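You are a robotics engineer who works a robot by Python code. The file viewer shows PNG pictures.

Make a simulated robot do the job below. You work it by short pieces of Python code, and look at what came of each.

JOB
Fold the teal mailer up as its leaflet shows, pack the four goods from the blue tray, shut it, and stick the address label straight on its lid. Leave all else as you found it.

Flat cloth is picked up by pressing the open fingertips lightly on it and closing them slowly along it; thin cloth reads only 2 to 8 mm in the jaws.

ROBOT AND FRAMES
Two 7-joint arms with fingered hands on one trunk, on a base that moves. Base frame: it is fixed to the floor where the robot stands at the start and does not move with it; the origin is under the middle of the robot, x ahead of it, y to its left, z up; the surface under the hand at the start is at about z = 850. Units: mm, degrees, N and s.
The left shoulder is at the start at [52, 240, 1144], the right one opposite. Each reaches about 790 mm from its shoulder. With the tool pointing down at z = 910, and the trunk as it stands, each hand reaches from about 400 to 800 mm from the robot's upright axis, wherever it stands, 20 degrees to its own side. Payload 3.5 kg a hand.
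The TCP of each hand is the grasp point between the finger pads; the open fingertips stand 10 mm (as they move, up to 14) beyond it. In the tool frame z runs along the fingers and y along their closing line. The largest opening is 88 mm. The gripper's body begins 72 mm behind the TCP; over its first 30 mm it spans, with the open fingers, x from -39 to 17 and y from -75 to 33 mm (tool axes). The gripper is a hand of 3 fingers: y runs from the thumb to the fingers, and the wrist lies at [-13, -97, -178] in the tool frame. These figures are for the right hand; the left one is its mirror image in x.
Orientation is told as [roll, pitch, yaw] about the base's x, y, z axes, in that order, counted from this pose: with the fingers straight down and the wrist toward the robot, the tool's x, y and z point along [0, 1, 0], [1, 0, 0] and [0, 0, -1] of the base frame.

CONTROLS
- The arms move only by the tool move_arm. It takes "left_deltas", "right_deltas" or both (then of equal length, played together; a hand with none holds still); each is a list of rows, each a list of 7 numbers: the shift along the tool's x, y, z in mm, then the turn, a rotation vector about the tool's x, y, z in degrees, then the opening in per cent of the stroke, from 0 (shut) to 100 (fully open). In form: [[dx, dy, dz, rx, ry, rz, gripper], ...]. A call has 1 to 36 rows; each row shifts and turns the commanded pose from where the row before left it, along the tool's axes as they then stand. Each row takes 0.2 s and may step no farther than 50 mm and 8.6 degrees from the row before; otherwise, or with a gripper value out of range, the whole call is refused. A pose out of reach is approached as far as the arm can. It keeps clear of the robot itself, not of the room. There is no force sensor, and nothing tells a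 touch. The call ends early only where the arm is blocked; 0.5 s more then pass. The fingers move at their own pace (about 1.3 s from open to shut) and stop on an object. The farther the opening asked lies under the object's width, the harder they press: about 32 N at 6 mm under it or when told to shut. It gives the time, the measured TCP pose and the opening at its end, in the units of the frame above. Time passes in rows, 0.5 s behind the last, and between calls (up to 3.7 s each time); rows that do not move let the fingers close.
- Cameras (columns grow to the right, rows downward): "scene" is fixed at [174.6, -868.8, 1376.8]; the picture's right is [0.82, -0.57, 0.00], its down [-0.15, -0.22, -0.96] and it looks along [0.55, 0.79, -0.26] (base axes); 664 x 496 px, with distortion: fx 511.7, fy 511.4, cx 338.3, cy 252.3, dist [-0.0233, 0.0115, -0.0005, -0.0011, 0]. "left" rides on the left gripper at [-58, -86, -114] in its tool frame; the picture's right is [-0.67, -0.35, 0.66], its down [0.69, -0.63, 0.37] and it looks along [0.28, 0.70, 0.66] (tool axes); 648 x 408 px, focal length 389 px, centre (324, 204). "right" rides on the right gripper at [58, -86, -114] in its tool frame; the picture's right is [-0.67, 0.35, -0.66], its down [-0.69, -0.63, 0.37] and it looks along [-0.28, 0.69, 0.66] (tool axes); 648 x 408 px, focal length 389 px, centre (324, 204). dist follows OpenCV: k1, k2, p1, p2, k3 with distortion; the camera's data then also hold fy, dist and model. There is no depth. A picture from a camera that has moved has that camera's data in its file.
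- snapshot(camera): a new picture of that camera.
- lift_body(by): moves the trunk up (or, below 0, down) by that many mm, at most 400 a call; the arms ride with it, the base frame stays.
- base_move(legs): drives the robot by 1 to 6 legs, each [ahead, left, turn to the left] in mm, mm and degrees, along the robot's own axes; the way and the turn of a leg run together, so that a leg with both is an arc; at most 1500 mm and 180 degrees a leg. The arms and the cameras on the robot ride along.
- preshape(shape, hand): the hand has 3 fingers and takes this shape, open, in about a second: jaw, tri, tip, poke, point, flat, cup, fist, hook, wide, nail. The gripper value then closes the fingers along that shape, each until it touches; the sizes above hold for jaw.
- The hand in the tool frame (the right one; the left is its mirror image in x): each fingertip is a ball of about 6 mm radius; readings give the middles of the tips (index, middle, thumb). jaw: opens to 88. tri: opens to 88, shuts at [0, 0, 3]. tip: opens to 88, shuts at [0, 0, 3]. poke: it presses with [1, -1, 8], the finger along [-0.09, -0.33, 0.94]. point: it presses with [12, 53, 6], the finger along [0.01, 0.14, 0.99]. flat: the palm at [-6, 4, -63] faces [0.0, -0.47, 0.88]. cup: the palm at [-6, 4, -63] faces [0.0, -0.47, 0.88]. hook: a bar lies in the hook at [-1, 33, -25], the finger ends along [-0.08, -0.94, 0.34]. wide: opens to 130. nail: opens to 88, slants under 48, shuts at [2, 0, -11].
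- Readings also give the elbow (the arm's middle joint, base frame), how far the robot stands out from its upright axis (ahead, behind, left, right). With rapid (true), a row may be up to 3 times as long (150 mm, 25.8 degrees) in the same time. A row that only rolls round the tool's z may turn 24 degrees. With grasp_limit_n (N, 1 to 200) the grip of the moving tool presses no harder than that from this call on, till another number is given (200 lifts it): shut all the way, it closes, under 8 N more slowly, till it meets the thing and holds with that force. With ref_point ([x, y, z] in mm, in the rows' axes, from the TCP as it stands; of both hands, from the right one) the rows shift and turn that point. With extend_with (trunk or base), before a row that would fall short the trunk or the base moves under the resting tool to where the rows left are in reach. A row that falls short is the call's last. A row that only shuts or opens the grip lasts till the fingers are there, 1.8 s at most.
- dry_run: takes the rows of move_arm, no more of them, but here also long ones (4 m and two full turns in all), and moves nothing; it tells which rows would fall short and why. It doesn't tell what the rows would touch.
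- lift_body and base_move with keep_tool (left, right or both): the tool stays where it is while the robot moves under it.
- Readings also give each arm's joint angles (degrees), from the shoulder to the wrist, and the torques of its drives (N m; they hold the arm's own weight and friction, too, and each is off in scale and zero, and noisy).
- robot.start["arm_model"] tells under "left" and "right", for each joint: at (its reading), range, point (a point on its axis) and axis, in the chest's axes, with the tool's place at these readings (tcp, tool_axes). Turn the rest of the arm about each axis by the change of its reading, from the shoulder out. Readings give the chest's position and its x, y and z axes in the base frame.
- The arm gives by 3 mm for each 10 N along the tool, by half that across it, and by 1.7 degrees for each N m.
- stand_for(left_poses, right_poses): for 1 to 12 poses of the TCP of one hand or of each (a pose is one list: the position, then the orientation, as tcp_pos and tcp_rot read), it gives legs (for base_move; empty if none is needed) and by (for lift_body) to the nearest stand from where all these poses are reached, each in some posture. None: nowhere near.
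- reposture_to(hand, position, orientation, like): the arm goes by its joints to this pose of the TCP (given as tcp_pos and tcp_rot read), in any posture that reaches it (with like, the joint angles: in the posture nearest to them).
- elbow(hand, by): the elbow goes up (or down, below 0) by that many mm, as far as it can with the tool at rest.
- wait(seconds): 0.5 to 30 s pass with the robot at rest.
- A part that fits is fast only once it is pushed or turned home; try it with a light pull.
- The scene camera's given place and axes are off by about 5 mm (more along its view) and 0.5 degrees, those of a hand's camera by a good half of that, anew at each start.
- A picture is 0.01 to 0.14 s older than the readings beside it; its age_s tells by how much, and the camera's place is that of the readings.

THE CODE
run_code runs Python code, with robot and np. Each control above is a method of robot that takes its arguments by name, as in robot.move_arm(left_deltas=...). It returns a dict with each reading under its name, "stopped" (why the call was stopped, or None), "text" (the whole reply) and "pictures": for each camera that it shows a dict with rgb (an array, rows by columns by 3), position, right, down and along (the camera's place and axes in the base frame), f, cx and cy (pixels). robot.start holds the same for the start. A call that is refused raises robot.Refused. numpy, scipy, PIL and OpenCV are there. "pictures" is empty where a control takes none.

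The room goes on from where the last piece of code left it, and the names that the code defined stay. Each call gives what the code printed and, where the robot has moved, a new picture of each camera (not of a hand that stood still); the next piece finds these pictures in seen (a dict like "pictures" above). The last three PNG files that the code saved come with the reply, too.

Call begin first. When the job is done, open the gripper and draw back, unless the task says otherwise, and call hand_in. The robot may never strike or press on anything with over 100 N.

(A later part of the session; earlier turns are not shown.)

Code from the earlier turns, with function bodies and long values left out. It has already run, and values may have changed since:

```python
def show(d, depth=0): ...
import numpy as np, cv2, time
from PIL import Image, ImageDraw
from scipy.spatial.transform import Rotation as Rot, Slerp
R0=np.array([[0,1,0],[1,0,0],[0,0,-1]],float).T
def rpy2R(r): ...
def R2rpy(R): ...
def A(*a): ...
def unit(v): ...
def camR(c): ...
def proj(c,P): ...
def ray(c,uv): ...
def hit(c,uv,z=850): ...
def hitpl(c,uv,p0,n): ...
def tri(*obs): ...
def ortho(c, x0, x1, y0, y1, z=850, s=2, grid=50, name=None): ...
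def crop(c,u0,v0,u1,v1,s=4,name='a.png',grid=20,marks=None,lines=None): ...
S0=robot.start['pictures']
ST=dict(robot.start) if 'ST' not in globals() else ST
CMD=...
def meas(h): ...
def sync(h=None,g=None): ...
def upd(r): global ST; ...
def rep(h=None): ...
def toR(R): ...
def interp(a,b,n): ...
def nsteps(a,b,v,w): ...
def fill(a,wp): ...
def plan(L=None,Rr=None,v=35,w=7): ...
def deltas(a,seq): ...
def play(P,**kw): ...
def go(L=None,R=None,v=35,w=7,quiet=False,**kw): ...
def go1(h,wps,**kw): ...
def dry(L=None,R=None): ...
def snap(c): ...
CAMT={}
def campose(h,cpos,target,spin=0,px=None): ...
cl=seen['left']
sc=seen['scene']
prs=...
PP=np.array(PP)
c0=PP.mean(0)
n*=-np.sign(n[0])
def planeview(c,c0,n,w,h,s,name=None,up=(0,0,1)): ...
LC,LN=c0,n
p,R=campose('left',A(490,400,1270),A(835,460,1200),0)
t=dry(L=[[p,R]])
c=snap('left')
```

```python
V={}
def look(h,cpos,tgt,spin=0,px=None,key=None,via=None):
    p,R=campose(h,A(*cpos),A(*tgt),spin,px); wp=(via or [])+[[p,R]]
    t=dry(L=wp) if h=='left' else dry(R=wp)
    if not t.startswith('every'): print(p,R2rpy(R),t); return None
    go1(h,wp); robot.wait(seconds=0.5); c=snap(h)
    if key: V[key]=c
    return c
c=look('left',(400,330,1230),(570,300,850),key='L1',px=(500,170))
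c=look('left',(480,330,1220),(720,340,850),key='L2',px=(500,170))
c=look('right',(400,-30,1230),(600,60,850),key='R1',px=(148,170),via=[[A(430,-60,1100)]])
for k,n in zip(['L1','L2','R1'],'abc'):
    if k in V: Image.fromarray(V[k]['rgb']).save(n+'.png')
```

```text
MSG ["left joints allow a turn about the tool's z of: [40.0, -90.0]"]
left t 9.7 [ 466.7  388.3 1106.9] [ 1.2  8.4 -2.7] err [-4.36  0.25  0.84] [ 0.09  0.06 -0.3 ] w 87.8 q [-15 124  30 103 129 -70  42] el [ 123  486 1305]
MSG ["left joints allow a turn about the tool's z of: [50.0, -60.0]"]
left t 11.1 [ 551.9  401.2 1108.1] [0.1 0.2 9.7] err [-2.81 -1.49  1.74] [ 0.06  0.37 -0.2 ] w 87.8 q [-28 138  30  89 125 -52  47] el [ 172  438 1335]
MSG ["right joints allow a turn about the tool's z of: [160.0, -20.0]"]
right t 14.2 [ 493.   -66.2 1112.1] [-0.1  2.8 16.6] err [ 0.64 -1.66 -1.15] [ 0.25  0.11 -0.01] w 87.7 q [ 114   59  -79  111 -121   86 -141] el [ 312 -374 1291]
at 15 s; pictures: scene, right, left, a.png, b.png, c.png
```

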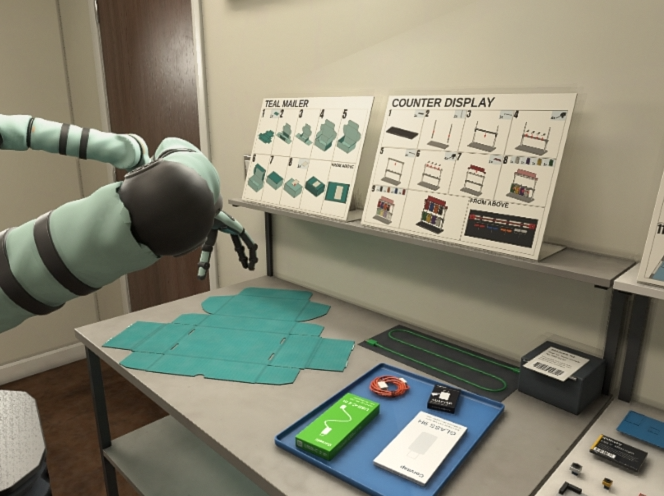

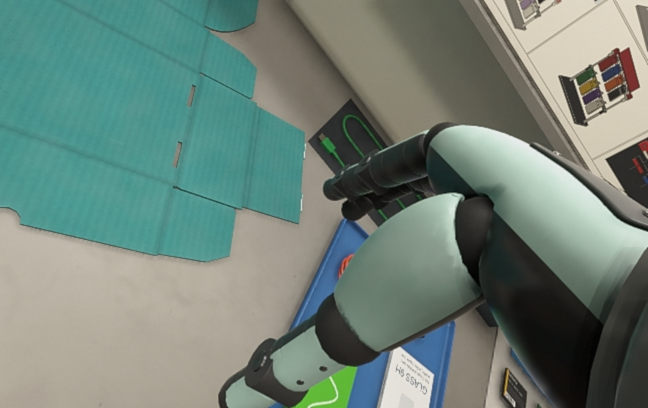

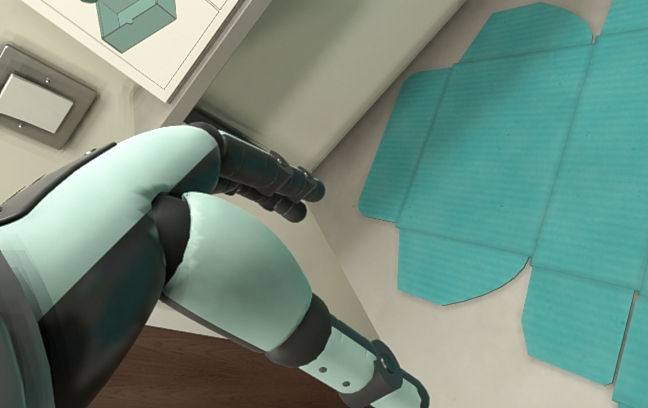

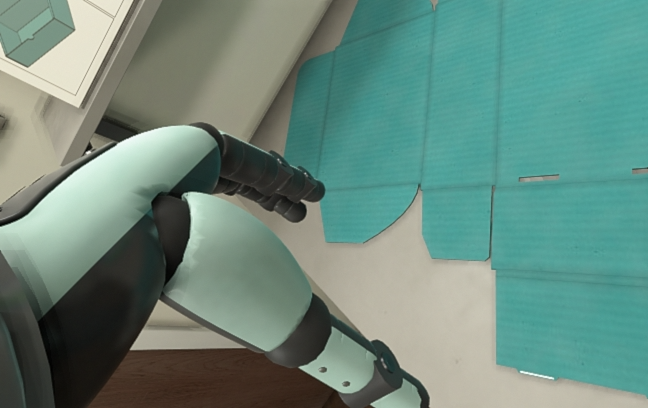

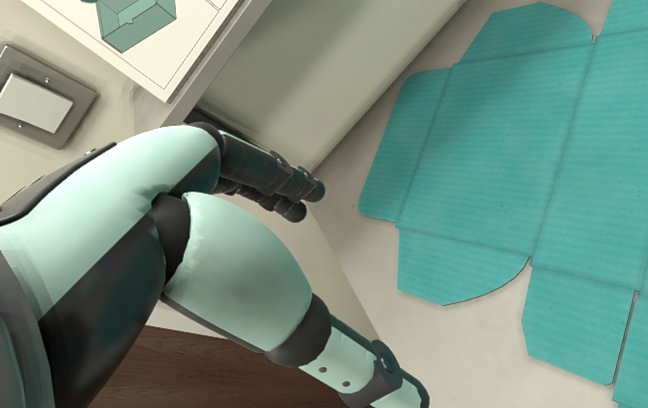

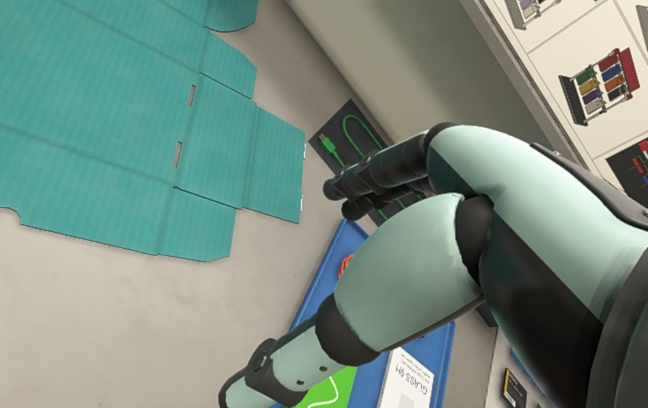

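```python
lib3=r'''
def Rz(a): return Rot.from_euler('z',a,degrees=True).as_matrix()
def Rx(a): return Rot.from_euler('x',a,degrees=True).as_matrix()
def Ry(a): return Rot.from_euler('y',a,degrees=True).as_matrix()
# box frame: X toward the lid (depth), Y to the left, Z up from table
def B2W(P,B=None):
    B=BOX if B is None else B
    return np.asarray(P,float)@Rz(B[2]).T+A(B[0],B[1],ZT)
def W2B(P,B=None):
    B=BOX if B is None else B
    return (np.asarray(P,float)-A(B[0],B[1],ZT))@Rz(B[2])
def orthoB(c,x0,x1,y0,y1,z=0,s=2,grid=50,name=None,lines=None,B=None):
    xs=x1-(np.arange(int((x1-x0)*s))+.5)/s; ys=y1-(np.arange(int((y1-y0)*s))+.5)/s
    X,Y=np.meshgrid(xs,ys,indexing='ij'); P=B2W(np.stack([X,Y,np.full_like(X,z)],-1),B)
    uv=proj(c,P).astype(np.float32)
    im=cv2.remap(c['rgb'],uv[...,0]-.5,uv[...,1]-.5,cv2.INTER_CUBIC)
    if grid:
        ov=im.copy()
        for x in range(int(np.ceil(x0/grid)*grid),int(x1),grid):
            r=int((x1-x)*s); cv2.line(ov,(0,r),(im.shape[1],r),(255,255,0),1)
        for y in range(int(np.ceil(y0/grid)*grid),int(y1),grid):
            r=int((y1-y)*s); cv2.line(ov,(r,0),(r,im.shape[0]),(255,255,0),1)
        im=cv2.addWeighted(im,.75,ov,.25,0)
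        for x in range(int(np.ceil(x0/grid)*grid),int(x1),grid):
            cv2.putText(im,str(x),(2,int((x1-x)*s)-2),0,.45,(255,0,0),1,cv2.LINE_AA)
        for y in range(int(np.ceil(y0/grid)*grid),int(y1),grid):
            cv2.putText(im,str(y),(int((y1-y)*s)+2,12),0,.45,(255,0,0),1,cv2.LINE_AA)
    if lines is not None:
        for L in lines:
            L=np.array(L,float); pts=np.stack([(y1-L[:,1])*s,(x1-L[:,0])*s],-1).astype(np.int32); cv2.polylines(im,[pts],False,(255,0,255),1,cv2.LINE_AA)
    if name: Image.fromarray(im).save(name)
    return im
'''
open('lib3.py','w').write(lib3); exec(lib3)
ZT=850; BOX=[590,176,44.3]
orthoB(V['L1'],-100,420,-150,320,z=2,s=2,name='a.png')
orthoB(V['R1'],-180,300,-320,130,z=2,s=2,name='b.png')
orthoB(V['L2'],50,420,-220,230,z=2,s=2,name='c.png');
```

```text
at 15 s; pictures: a.png, b.png, c.png
```

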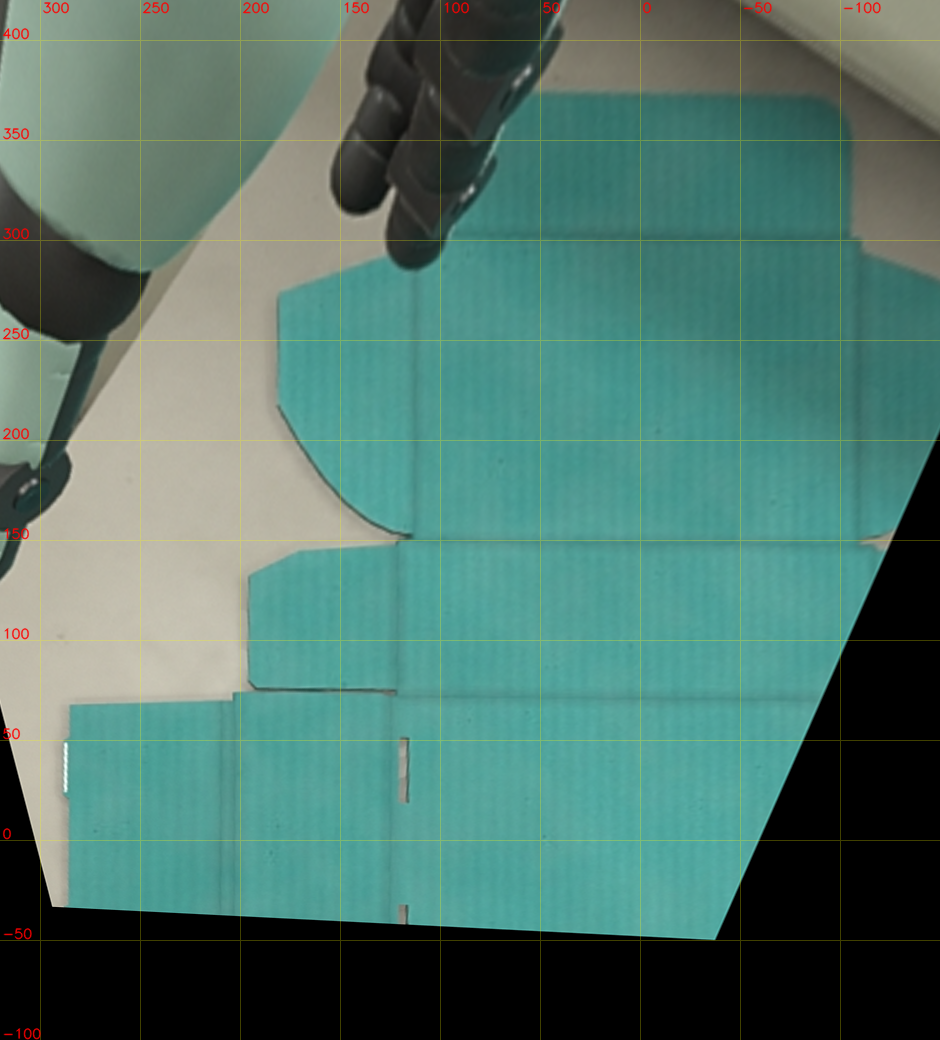

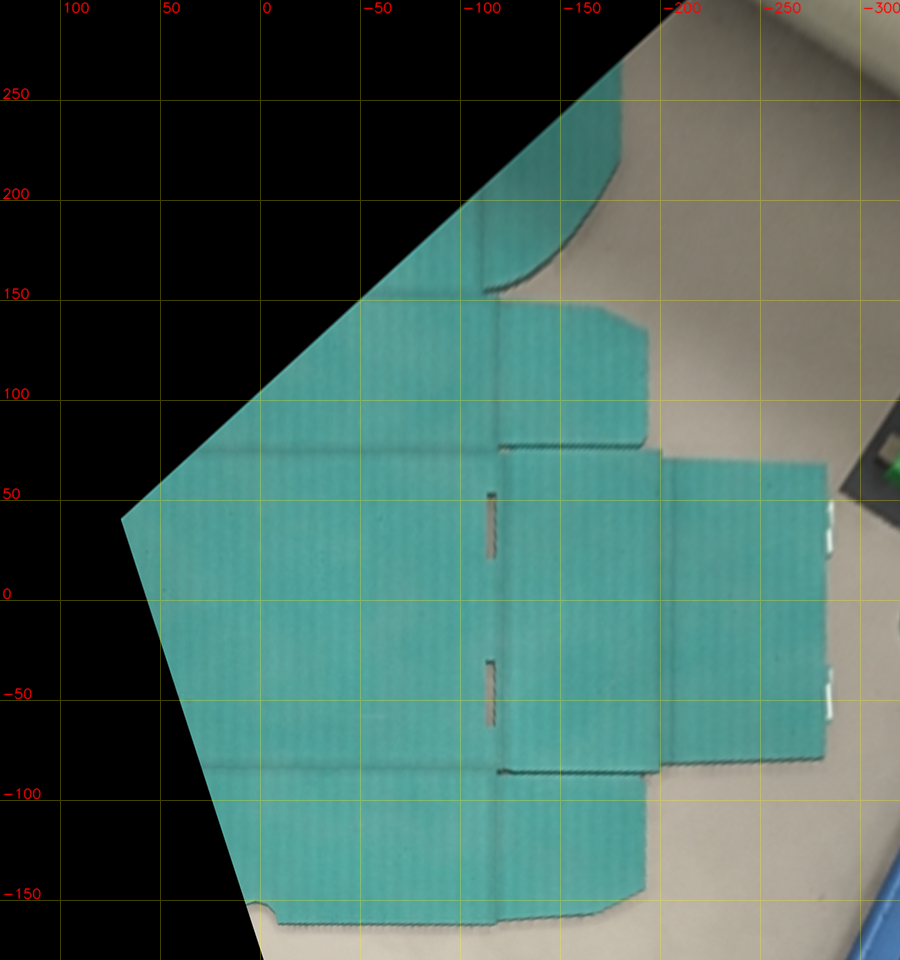

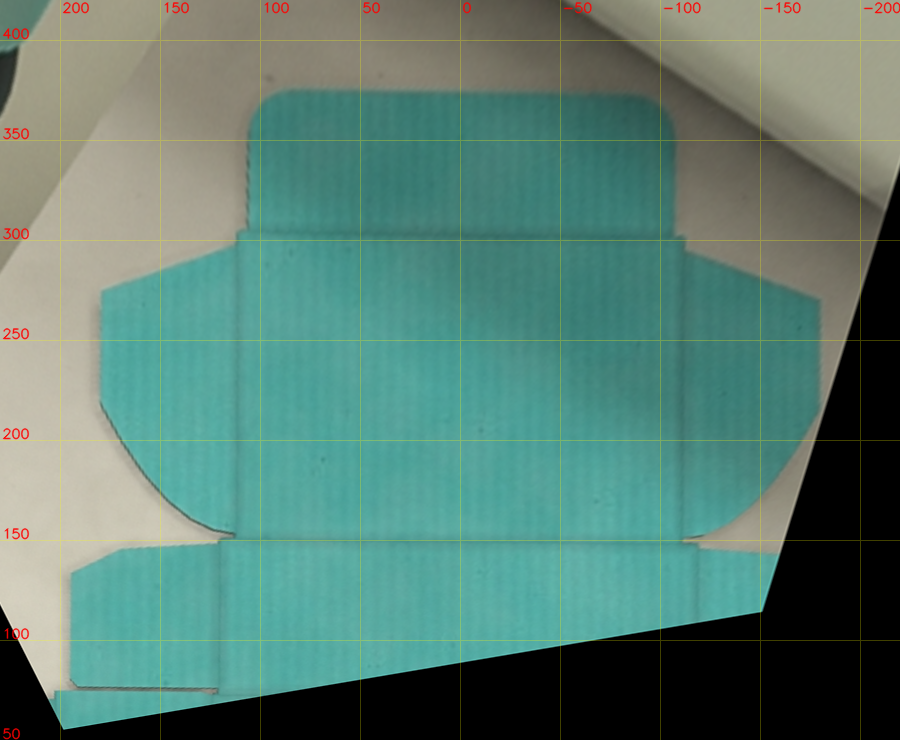

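```python
sync()
go(R=[[A(500,-80,1050),[0,0,0]]])
for sp in (0,30,-30):
    p,R=campose('left',A(470,250,1130),A(480,-80,1100),sp,px=(470,160)); print(sp,p,R2rpy(R),dry(L=[[p,R]]))
```

```text
MSG ["right joints allow a turn about the tool's z of: [320.0, -50.0]"]
right t 15.9 [ 499.2  -80.2 1049.6] [ 0.1 -0.1  0.2] err [-0.8 -0.2 -0.4] [ 0.1 -0.1  0.2] w 87.7 q [ 111   57  -86  116 -137   91 -119] el [ 323 -368 1270]
0 [ 538.79  112.75 1115.51] [ -4.47 -48.3  -82.29] left hand would fall short: row 1 (row 1: joint 1, 5 at its end (1 is at the shoulder); short by 132.0 mm and 48.0 degrees; another posture of the arm reaches the last pose; with extend_with the robot looks for a place from which the rows are in reach)
left fingertips at the last pose, as now bent (base frame): [[541.0, 79.0, 1152.0], [555.0, 79.0, 1151.0], [537.0, 145.0, 1078.0]]
30 [ 531.14  109.57 1147.92] [  37.76  -42.37 -115.82] left hand would fall short: row 1 (row 1: joint 1, 5 at its end (1 is at the shoulder); short by 131.0 mm and 53.0 degrees; another posture of the arm reaches the last pose; with extend_with the robot looks for a place from which the rows are in reach)
left fingertips at the last pose, as now bent (base frame): [[514.0, 76.0, 1178.0], [526.0, 75.0, 1184.0], [550.0, 143.0, 1114.0]]
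-30 [ 529.14  115.36 1083.59] [-42.82 -37.23 -52.82] left hand would fall short: row 1 (row 1: joint 1, 5 at its end (1 is at the shoulder); short by 138.0 mm and 45.0 degrees; another posture of the arm reaches the last pose; with extend_with the robot looks for a place from which the rows are in reach)
left fingertips at the last pose, as now bent (base frame): [[551.0, 83.0, 1115.0], [563.0, 83.0, 1108.0], [508.0, 147.0, 1053.0]]
at 16 s; pictures: scene, right
```

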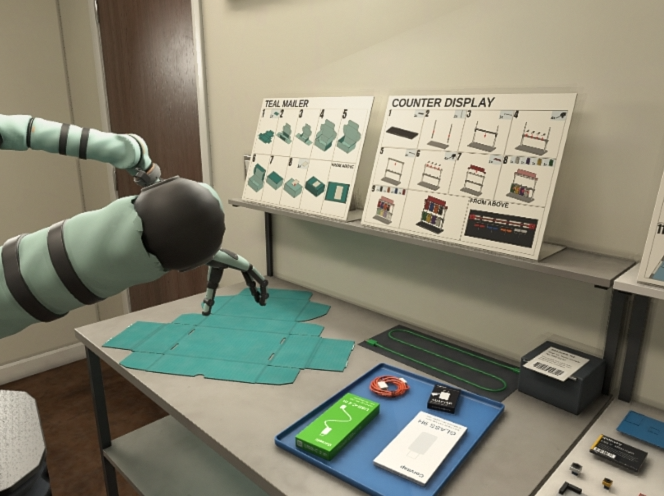

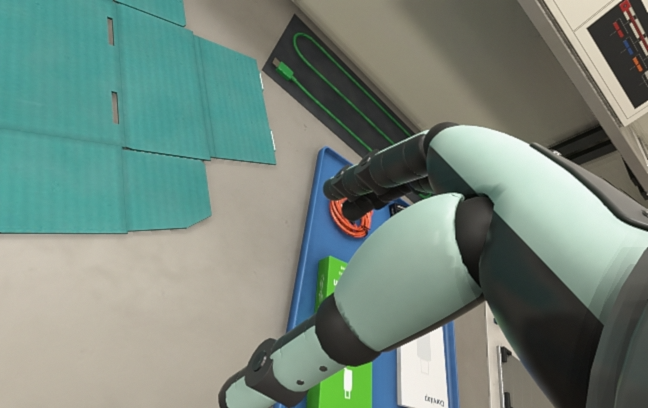

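```python
lib4=r'''
from scipy.optimize import least_squares
AM=robot.start['arm_model']
def chest():
    return A(*ST['chest position']), np.array(ST['chest axes'],float).T
def _rod(a,t):
    K=np.array([[0,-a[2],a[1]],[a[2],0,-a[0]],[-a[1],a[0],0]]); return np.eye(3)+np.sin(t)*K+(1-np.cos(t))*K@K
_AM={h:dict(at=np.array(AM[h]['at']),pt=np.array(AM[h]['point']),ax=np.array([unit(a) for a in AM[h]['axis']]),tcp=np.array(AM[h]['tcp']),R=Rot.from_matrix(np.array(AM[h]['tool_axes']).T).as_matrix(),rng=np.array(AM[h]['range'])) for h in AM}
def fk(h,q,ch=None):
    m=_AM[h]; t,R=chest() if ch is None else ch; pts=[];axs=[]
    for i in range(7):
        pts.append(R@m['pt'][i]+t); axs.append(R@m['ax'][i])
        Ri=_rod(m['ax'][i],np.radians(q[i]-m['at'][i])); t=t+R@(m['pt'][i]-Ri@m['pt'][i]); R=R@Ri
    return R@m['tcp']+t,R@m['R'],np.array(pts),np.array(axs)
def ik(h,p,R,q0,ch=None,it=60,mar=3,qn=None):
    q=np.array(q0,float); rng=_AM[h]['rng']; lo=rng[:,0]+mar; hi=rng[:,1]-mar; q=np.clip(q,lo,hi)
    for k in range(it):
        pp,RR,pts,axs=fk(h,q,ch); e=np.r_[p-pp,200*Rot.from_matrix(R@RR.T).as_rotvec()]
        if np.linalg.norm(e)<.3 and (qn is None or k>12): break
        J=np.vstack([np.cross(axs,pp-pts).T,200*axs.T]); act=np.ones(7)
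        for _ in range(3):
            Ja=J*act; Jp=Ja.T@np.linalg.inv(Ja@Ja.T+100*np.eye(6)); dq=np.degrees(Jp@e)
            if qn is not None and k<it-8: dq+=act*((np.eye(7)-Jp@Ja)@(0.2*(np.array(qn)-q)))
            bad=((q<=lo+1e-6)&(dq<0))|((q>=hi-1e-6)&(dq>0))
            if not bad.any(): break
            act[bad]=0
        s=max(1,np.abs(dq).max()/20); q=np.clip(q+dq/s,lo,hi)
    pp,RR,pts,axs=fk(h,q,ch); e=np.r_[p-pp,200*Rot.from_matrix(R@RR.T).as_rotvec()]
    return q,np.linalg.norm(e),pts
def margin(h,q):
    rng=_AM[h]['rng']; return np.minimum(q-rng[:,0],rng[:,1]-q).min()
def iks(h,p,R,n=30,ch=None,seed=0):
    rs=np.random.RandomState(seed); rng=_AM[h]['rng']; out=[]
    for i in range(n):
        q,e,pts=ik(h,p,toR(R),rs.uniform(rng[:,0]*.8,rng[:,1]*.8),ch)
        if e<1: out.append((q,pts))
    return out
def Q(h): return A(*ST[h+'_joint angles'])
'''
open('lib4.py','w').write(lib4); exec(lib4)
for h in ('left','right'):
    p,R,pts,axs=fk(h,Q(h)); print(p,R2rpy(R),ST[h+'_tcp_pos'],ST[h+'_tcp_rot'],ST[h+'_elbow']); print(pts)
print(ST['chest position'],ST['chest axes'])
t0=time.time()
for q,pts in sorted(iks('left',A(520,150,900),[0,0,0],40),key=lambda s:s[1][3][2]): print(q.round(),pts[3].round(),margin('left',q).round())
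print(time.time()-t0)
```

```text
[ 548.49  401.51 1111.86] [ 0.25 -0.21  9.55] [551.4, 401.1, 1108.4] [0.1, 0.0, 9.6] [169.3, 440.8, 1335.6]
[[  52.38  173.6  1144.59]
 [  43.49  240.21 1148.12]
 [  73.3   302.67 1206.19]
 [ 170.19  441.71 1334.91]
 [ 266.11  441.03 1332.99]
 [ 450.35  397.15 1289.4 ]
 [ 483.08  402.79 1245.63]]
[ 496.32  -80.21 1053.54] [ 0.05 -0.26  0.27] [499.2, -80.2, 1049.6] [0.1, -0.1, 0.2] [322.9, -368.0, 1270.1]
[[  52.42 -172.5  1144.46]
 [  74.4  -231.85 1167.39]
 [ 144.32 -279.81 1198.74]
 [ 323.83 -367.92 1271.31]
 [ 366.39 -282.22 1264.32]
 [ 398.72  -93.51 1230.9 ]
 [ 431.97  -93.28 1187.07]]
[15.7, 2.0, 1148.9] [[0.9898, -0.0001, -0.1425], [0.0, 1.0, -0.0008], [0.1425, 0.0008, 0.9898]]
[  35.   -6.    1.  113.   34. -126.   49.] [211. 191. 886.] 17.0
[  35.    1.   -4.  113.   41. -127.   57.] [218. 226. 886.] 24.0
[  35.  -11.    5.  113.   28. -123.   42.] [206. 164. 890.] 12.0
[  35.  -12.    6.  113.   27. -123.   41.] [205. 160. 891.] 11.0
[  36.  -17.   10.  113.   22. -121.   34.] [201. 136. 897.] 6.0
[  36.  -18.   11.  113.   21. -120.   33.] [201. 133. 899.] 5.0
[ 37.  14. -13. 113. 142. 127. 161.] [233. 283. 899.] 11.0
[  37.   14.  -13.  113.   52. -127.   71.] [233. 284. 899.] 31.0
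[ 36. -19.  12. 113. 118. 119. 130.] [200. 126. 901.] 4.0
[  36.  -20.   12.  113.   19. -119.   31.] [200. 125. 901.] 3.0
[  36.  -20.   12.  113.   19. -119.   31.] [199. 125. 902.] 3.0
[ 36. -20.  12. 113. 118. 119. 130.] [199. 124. 902.] 3.0
[  40.   25.  -22.  113.   59. -123.   81.] [249. 334. 926.] 31.0
[  42.   29.  -25.  113.   61. -120.   84.] [255. 350. 939.] 31.0
[  52.   46.  -43.  114.   67. -107.   95.] [ 282.  404. 1012.] 30.0
[  57.   50.  -49.  114.   68. -102.   98.] [ 289.  414. 1039.] 30.0
[  76.   59.  -75.  115. -161.   86. -124.] [ 311.  422. 1127.] 3.0
[  76.   59.  -75.  115. -161.   86. -124.] [ 311.  422. 1127.] 3.0
[  78.   59.  -77.  115. -160.   84. -122.] [ 312.  421. 1134.] 4.0
[ 126.   44. -139.  114. -146.   43.  -68.] [ 332.  304. 1311.] 8.0
1.154921054840088
at 16 s; pictures: none, as the robot has not moved
```

```python
p=A(500,-420,1130); R=rpy2R([0,0,-35])
t=dry(R=[[A(500,-200,1130)],[p,R]]); print(t)
if t.startswith('every'): go(R=[[A(500,-200,1130)],[p,R]])
```

```text
every row is in reach
right fingertips at the last pose, as now bent (base frame): [[542.0, -444.0, 1130.0], [534.0, -456.0, 1129.0], [458.0, -391.0, 1131.0]]
MSG ["right joints allow a turn about the tool's z of: [130.0, -30.0]"]
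right t 19.6 [ 499.  -418.3 1132. ] [ -0.3  -0.2 -35. ] err [-1.   1.7  2. ] [-0.36  0.01 -0.  ] w 87.7 q [ 112   99  -87  108 -133   99 -142] el [ 158 -507 1271]
at 20 s; pictures: scene, right
```

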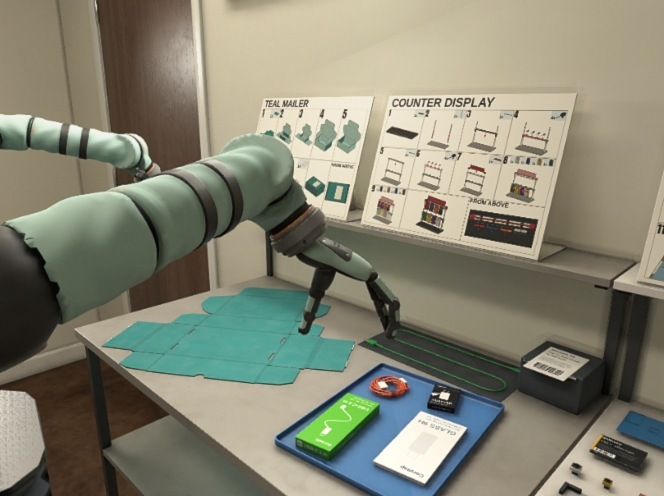

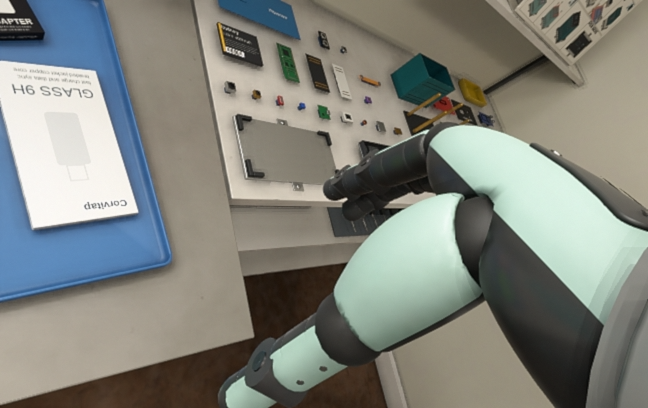

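```python
sc=seen['scene']; d=ray(sc,(430,290)); p=sc['position']+520*d
x=d; y=unit(np.cross([0,0,-1],x)); R=np.array([x,y,np.cross(x,y)]).T; print(p,R2rpy(R))
t=dry(R=[[p,R]]); print(t)
def shape(h,s):
    r=upd(robot.preshape(shape=s,hand=h)); CMD[h][2]=100; return r
def grip(h,g,**kw):
    return play({h:[[CMD[h][0],CMD[h][1],g]]},**kw)
def toolview(c,h,y0=-130,y1=120,z0=-150,z1=30,s=2,label=''):
    p,R=meas(h); a=y0+(np.arange(int((y1-y0)*s))+.5)/s; b=z0+(np.arange(int((z1-z0)*s))+.5)/s
    P=p+a[None,:,None]*R[:,1]+b[:,None,None]*R[:,2]; uv=proj(c,P).astype(np.float32)
    im=cv2.remap(c['rgb'],uv[...,0]-.5,uv[...,1]-.5,cv2.INTER_CUBIC); im=np.clip(255*(im/255.)**.7,0,255).astype(np.uint8)
    ov=im.copy()
    for y in range(-100,y1,50): cv2.line(ov,(int((y-y0)*s),0),(int((y-y0)*s),im.shape[0]),(255,255,0),1)
    for z in range(-100,z1,50): cv2.line(ov,(0,int((z-z0)*s)),(im.shape[1],int((z-z0)*s)),(255,255,0),1)
    im=cv2.addWeighted(im,.75,ov,.25,0)
    for f in ST[h+'_fingertips']: cv2.circle(im,(int((f[1]-y0)*s),int((f[2]-z0)*s)),int(6*s),(255,0,255),1,cv2.LINE_AA)
    cv2.putText(im,label,(5,im.shape[0]-8),0,.6,(255,0,0),2,cv2.LINE_AA); return im
if t.startswith('every'):
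    go(R=[[p,R]]); ims=[]; HS={}
    for s,g in [('jaw',100),('jaw',0),('nail',50),('nail',20),('nail',0),('point',100),('poke',100),('flat',100),('hook',100)]:
        if ST['right_shape']!=s: shape('right',s)
        if g!=100:
            r=upd(robot.move_arm(right_deltas=[[0,0,0,0,0,0,g]])); CMD['right'][2]=g
        robot.wait(seconds=.5)
        c=snap('scene'); HS[s,g]=(c,snap('right'),dict(ST)); ims.append(toolview(c,'right',label=f'{s} {g}')); print(s,g,ST['right_width'],ST['right_fingertips'],ST['right_tcp_pos'])
    Image.fromarray(np.vstack([np.hstack(ims[i:i+3]) for i in (0,3,6)])).save('a.png')
    Image.fromarray(np.hstack([cv2.resize(HS['nail',g][1]['rgb'][120:408,180:460],None,fx=1.7,fy=1.7,interpolation=cv2.INTER_CUBIC) for g in (50,20,0)])).save('b.png')
```

```text
[ 524.84 -524.56 1205.83] [-19.2    0.   -45.49]
every row is in reach
right fingertips at the last pose, as now bent (base frame): [[560.0, -556.0, 1205.0], [551.0, -566.0, 1209.0], [488.0, -489.0, 1207.0]]
MSG ["right joints allow a turn about the tool's z of: [80.0, 0.0]"]
right t 21.0 [ 522.3 -524.2 1209.4] [-19.3   0.1 -45.8] err [-2.54  0.36  3.57] [-0.    0.14 -0.31] w 87.7 q [ 129   84 -106   75 -144  116 -172] el [ 212 -463 1313]
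jaw 100 87.7 [[5.1, 48.9, 1.9], [-8.9, 50.3, 3.3], [0.3, -50.0, 0.8]] [522.3, -524.2, 1209.4]
jaw 0 0.4 [[5.3, 3.2, 4.0], [-9.4, 2.2, 3.4], [0.0, -5.0, 2.8]] [522.5, -524.3, 1209.2]
nail 50 43.1 [[-0.2, 27.0, -11.0], [-6.5, -4.3, -39.7], [0.1, -28.4, -11.2]] [522.5, -524.3, 1209.2]
nail 20 18.5 [[2.4, 14.0, -10.6], [-6.9, -2.8, -39.1], [1.6, -16.5, -11.4]] [522.5, -524.3, 1209.2]
nail 0 0.2 [[4.7, 1.5, -11.1], [-6.4, -3.1, -41.1], [2.5, -6.2, -12.2]] [522.5, -524.3, 1209.2]
point 100 0.2 [[10.7, 55.3, -1.1], [-7.8, -6.5, -45.7], [14.9, 29.0, -24.8]] [522.5, -524.3, 1209.2]
poke 100 0.2 [[0.7, 3.0, 3.5], [-7.8, -2.7, -35.7], [8.8, 1.4, -32.5]] [522.5, -524.2, 1209.2]
flat 100 0.2 [[9.6, 78.6, -17.8], [-9.0, 83.2, -9.8], [37.1, 44.8, -38.4]] [522.6, -524.3, 1209.1]
hook 100 39.9 [[6.7, 28.9, -13.0], [-9.0, 33.2, -5.7], [40.6, 41.6, -36.0]] [522.5, -524.3, 1209.2]
at 39 s; pictures: scene, right, a.png, b.png
```

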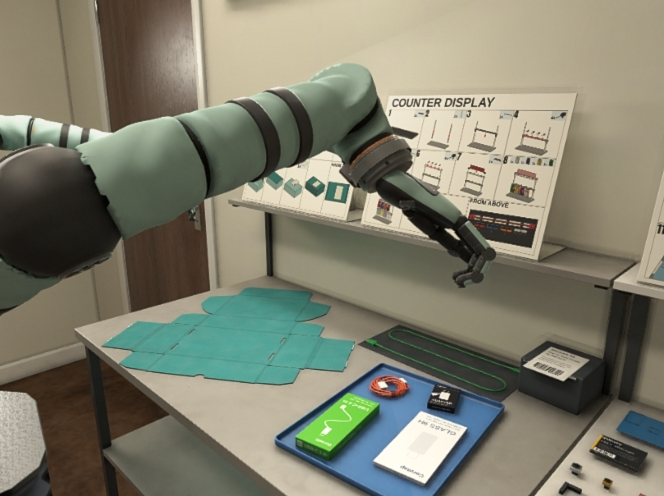

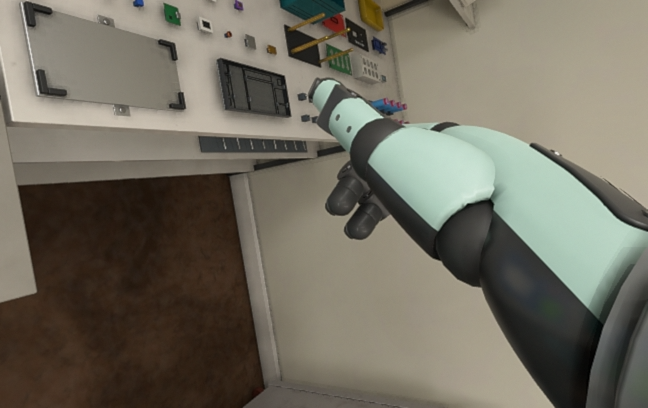

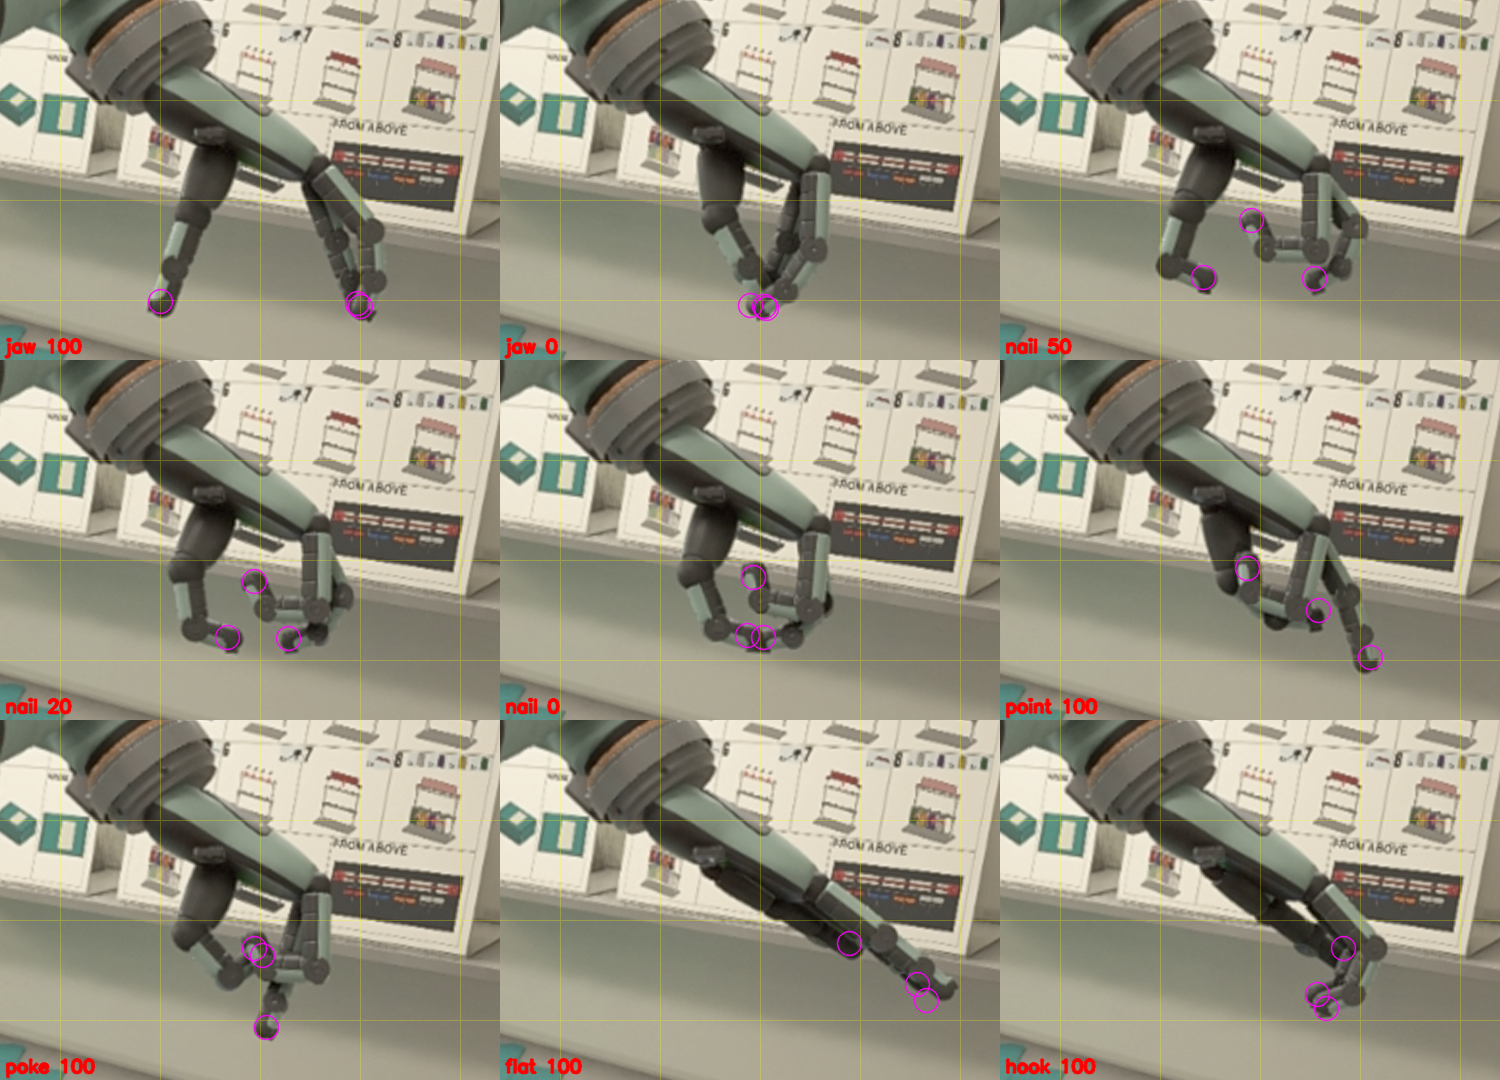

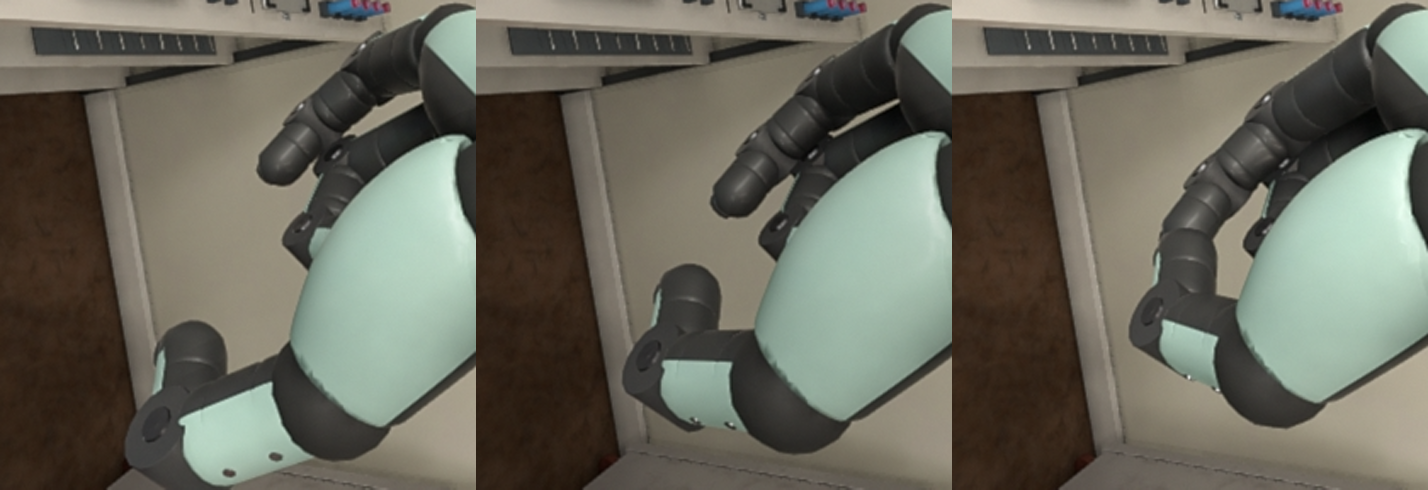

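```python
shape('right','jaw')
def repo(h,p,R,like=None):
    R=toR(R); kw={} if like is None else dict(like=[float(x) for x in like])
    r=upd(robot.reposture_to(hand=h,position=[float(x) for x in p],orientation=[float(x) for x in R2rpy(R)],**kw))
    CMD[h][0]=np.array(p,float); CMD[h][1]=R; rep(h)
    if r.get('stopped'): sync(h)
    return r
go(R=[[A(480,-250,1120),[0,0,0]]])
q,e,pts=ik('right',A(480,-200,1100),rpy2R([0,0,20]),[52,46,-43,114,67,-107,95]); print(q,e,pts[3])
repo('right',A(480,-200,1100),[0,0,20],q)
q,e,pts=ik('left',A(480,380,1100),rpy2R([0,0,-20]),[52,46,-43,114,67,-107,95]); print(q,e,pts[3])
repo('left',A(480,380,1100),[0,0,-20],q)
for i in range(3):
    upd(robot.move_arm(left_deltas=[[0,0,0,0,0,0,100]],right_deltas=[[0,0,0,0,0,0,100]])); rep()
```

```text
MSG ["right joints allow a turn about the tool's z of: [330.0, -20.0]"]
right t 42.8 [ 478.9 -247.4 1120.3] [ 0.   0.1 -0.2] err [-1.1  2.6  0.3] [ 0.   0.1 -0.2] w 86.5 q [ 120   90  -91  122 -119   82 -142] el [ 192 -480 1290]
[  66.91   65.79  -24.93  119.86  110.46 -112.66   77.18] 0.007999639191278362 [ 273.74 -462.78 1133.27]
right t 46.7 [ 479.3 -199.  1099.9] [-0.2  0.  20.2] err [-0.7  1.  -0.1] [-0.19 -0.07  0.2 ] w 86.5 q [  69   69  -28  120  110 -108   76] el [ 266 -469 1146]
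[ 38.97  89.63  -5.34 105.73 119.58 -90.11  35.32] 0.0629250688106156 [ 149.51  528.11 1165.85]
left t 49.5 [ 480.6  379.8 1099.8] [ -0.2   0.3 -19.9] err [ 0.6 -0.2 -0.2] [-0.09  0.35  0.1 ] w 87.8 q [ 40  93  -7 106 122 -87  34] el [ 142  528 1178]
left t 49.8 [ 480.9  379.9 1099.7] [ -0.1   0.3 -19.9] err [ 0.9 -0.1 -0.3] [0.01 0.32 0.1 ] w 87.8 q [ 40  93  -7 106 122 -87  34] el [ 144  530 1180]
right t 49.8 [ 479.5 -198.9 1099.9] [-0.2 -0.1 20.3] err [-0.5  1.1 -0.1] [-0.15 -0.16  0.3 ] w 86.5 q [  70   69  -28  120  111 -108   76] el [ 268 -469 1148]
left t 50.9 [ 480.8  379.9 1099.8] [ -0.1   0.3 -19.9] err [ 0.8 -0.1 -0.2] [0.01 0.32 0.1 ] w 87.8 q [ 40  93  -7 106 122 -87  34] el [ 144  530 1180]
right t 50.9 [ 480.3 -200.3 1099.8] [-0.2 -0.1 20.3] err [ 0.3 -0.3 -0.2] [-0.15 -0.16  0.3 ] w 86.5 q [  70   70  -28  120  111 -108   76] el [ 271 -470 1147]
left t 51.2 [ 480.9  379.9 1099.8] [ -0.1   0.3 -19.9] err [ 0.9 -0.1 -0.2] [0.01 0.32 0.1 ] w 87.8 q [ 40  93  -7 106 122 -87  34] el [ 144  530 1180]
right t 51.2 [ 480.2 -200.2 1100.4] [-0.2 -0.1 20.3] err [ 0.2 -0.2  0.4] [-0.15 -0.16  0.3 ] w 86.5 q [  70   70  -28  120  111 -108   76] el [ 271 -470 1147]
at 51 s; pictures: scene, right, left
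```

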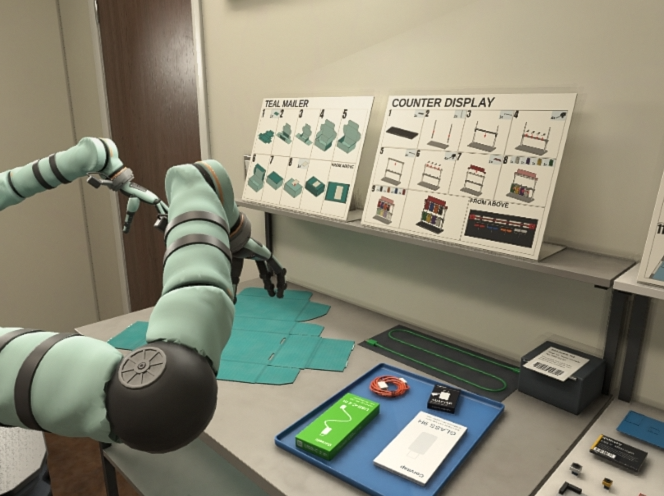

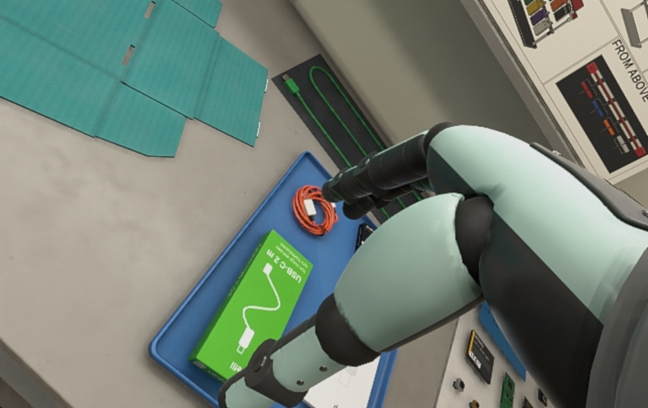

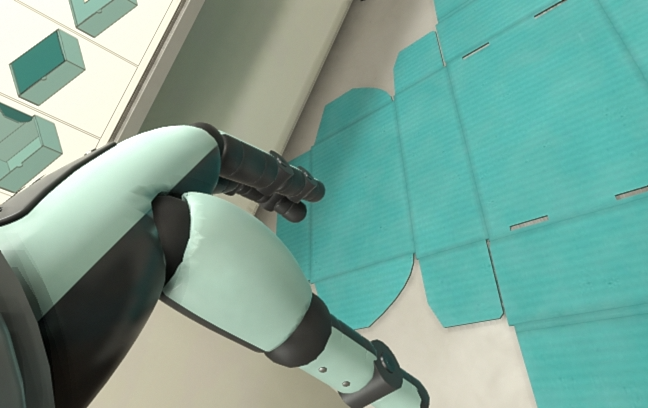

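```python
for k in ('L1','L2'): V[k]['h']='left'
V['R1']['h']='right'
V['L0']=dict(S0['left'],h='left'); V['R0']=dict(S0['right'],h='right')
V['L3']=dict(seen['left'],h='left'); V['R2']=dict(seen['right'],h='right')
def visit(h,p,r,key):
    wp=[[A(*p),r]]; t=dry(L=wp) if h=='left' else dry(R=wp)
    if not t.startswith('every'): print(key,t[:200]); return
    go1(h,wp); upd(robot.wait(seconds=0.8)); V[key]=dict(snap(h),h=h)
visit('left',(500,330,1020),[0,0,-50],'L4')
visit('left',(600,330,980),[0,0,-80],'L5')
visit('left',(520,250,940),[0,0,-30],'L6')
visit('left',(500,250,1050),[0,15,10],'L7')
visit('left',(450,420,1080),[0,0,-20],'L8')
visit('right',(500,-60,1020),[0,0,50],'R3')
visit('right',(600,0,980),[0,0,80],'R4')
visit('right',(560,60,940),[0,0,30],'R5')
visit('right',(520,60,1050),[0,15,0],'R6')
visit('right',(480,-200,1080),[0,0,20],'R7')
```

```text
MSG ["left joints allow a turn about the tool's z of: [50.0, -120.0]"]
left t 52.7 [ 499.6  329.9 1019.5] [  0.    0.4 -50.1] err [-0.4 -0.1 -0.5] [ 0.31  0.26 -0.1 ] w 87.8 q [ 42  75 -13 101 124 -92   6] el [ 196  509 1101]
MSG ["left joints allow a turn about the tool's z of: [20.0, -160.0]"]
left t 55.0 [599.5 332.1 981.3] [ -0.3   0.1 -80.2] err [-0.5  2.1  1.3] [ 0.05  0.31 -0.2 ] w 87.8 q [  68   52  -25   52  134 -119  -31] el [ 314  414 1097]
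MSG ["left joints allow a turn about the tool's z of: [100.0, -80.0]"]
left t 57.9 [520.2 249.9 939.2] [ -0.1   0.  -29.8] err [ 0.2 -0.1 -0.8] [-0.09  0.05  0.2 ] w 87.8 q [ 43  64 -25 111  90 -82  39] el [ 221  484 1052]
MSG ["left joints allow a turn about the tool's z of: [100.0, -80.0]"]
left t 60.6 [ 500.4  250.3 1051.4] [ 0.1 14.8 10.1] err [0.4 0.3 1.4] [ 0.13 -0.18  0.07] w 87.8 q [  77   72  -46  110  117 -117  102] el [ 270  464 1172]
MSG ["left joints allow a turn about the tool's z of: [60.0, -120.0]"]
left t 63.1 [ 449.7  419.2 1079.8] [ -0.1   0.1 -19.9] err [-0.3 -0.8 -0.2] [-0.06  0.13  0.1 ] w 87.8 q [ 10  94  20 107 123 -85  27] el [  99  538 1166]
MSG ["right joints allow a turn about the tool's z of: [130.0, -90.0]"]
right t 65.5 [ 499.4  -61.1 1018.3] [ 0.1  0.  50. ] err [-0.6 -1.1 -1.7] [0.06 0.08 0.  ] w 86.5 q [  66   42  -35  109   97 -100   48] el [ 325 -368 1070]
MSG ["right joints allow a turn about the tool's z of: [150.0, -30.0]"]
right t 67.9 [601.1  -1.6 980.5] [ 0.  -0.1 80.3] err [ 1.1 -1.6  0.5] [ 0.1  -0.02  0.3 ] w 86.5 q [ 78  21 -32  60 106 -98  -9] el [ 366 -250 1077]
MSG ["right joints allow a turn about the tool's z of: [90.0, -90.0]"]
right t 70.9 [557.8  60.6 940.2] [ 0.3  0.1 30. ] err [-2.2  0.6  0.2] [ 0.21  0.24 -0.  ] w 86.5 q [ 70  17 -45  85  67 -96  64] el [ 344 -243 1036]
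MSG ["right joints allow a turn about the tool's z of: [60.0, -110.0]"]
right t 73.2 [ 521.    60.  1048.5] [ 0.1 14.9  0. ] err [ 1.   0.  -1.5] [ 0.1  -0.1  -0.03] w 86.5 q [  90   15  -46   78  104 -136  118] el [ 373 -201 1136]
MSG ["right joints allow a turn about the tool's z of: [120.0, -90.0]"]
right t 76.1 [ 479.2 -200.3 1079.9] [-0.2  0.  20.1] err [-0.8 -0.3 -0.1] [-0.19 -0.07  0.1 ] w 86.5 q [  58   50  -10  121  113 -136   85] el [ 292 -419 1056]
at 77 s; pictures: scene, right, left
```

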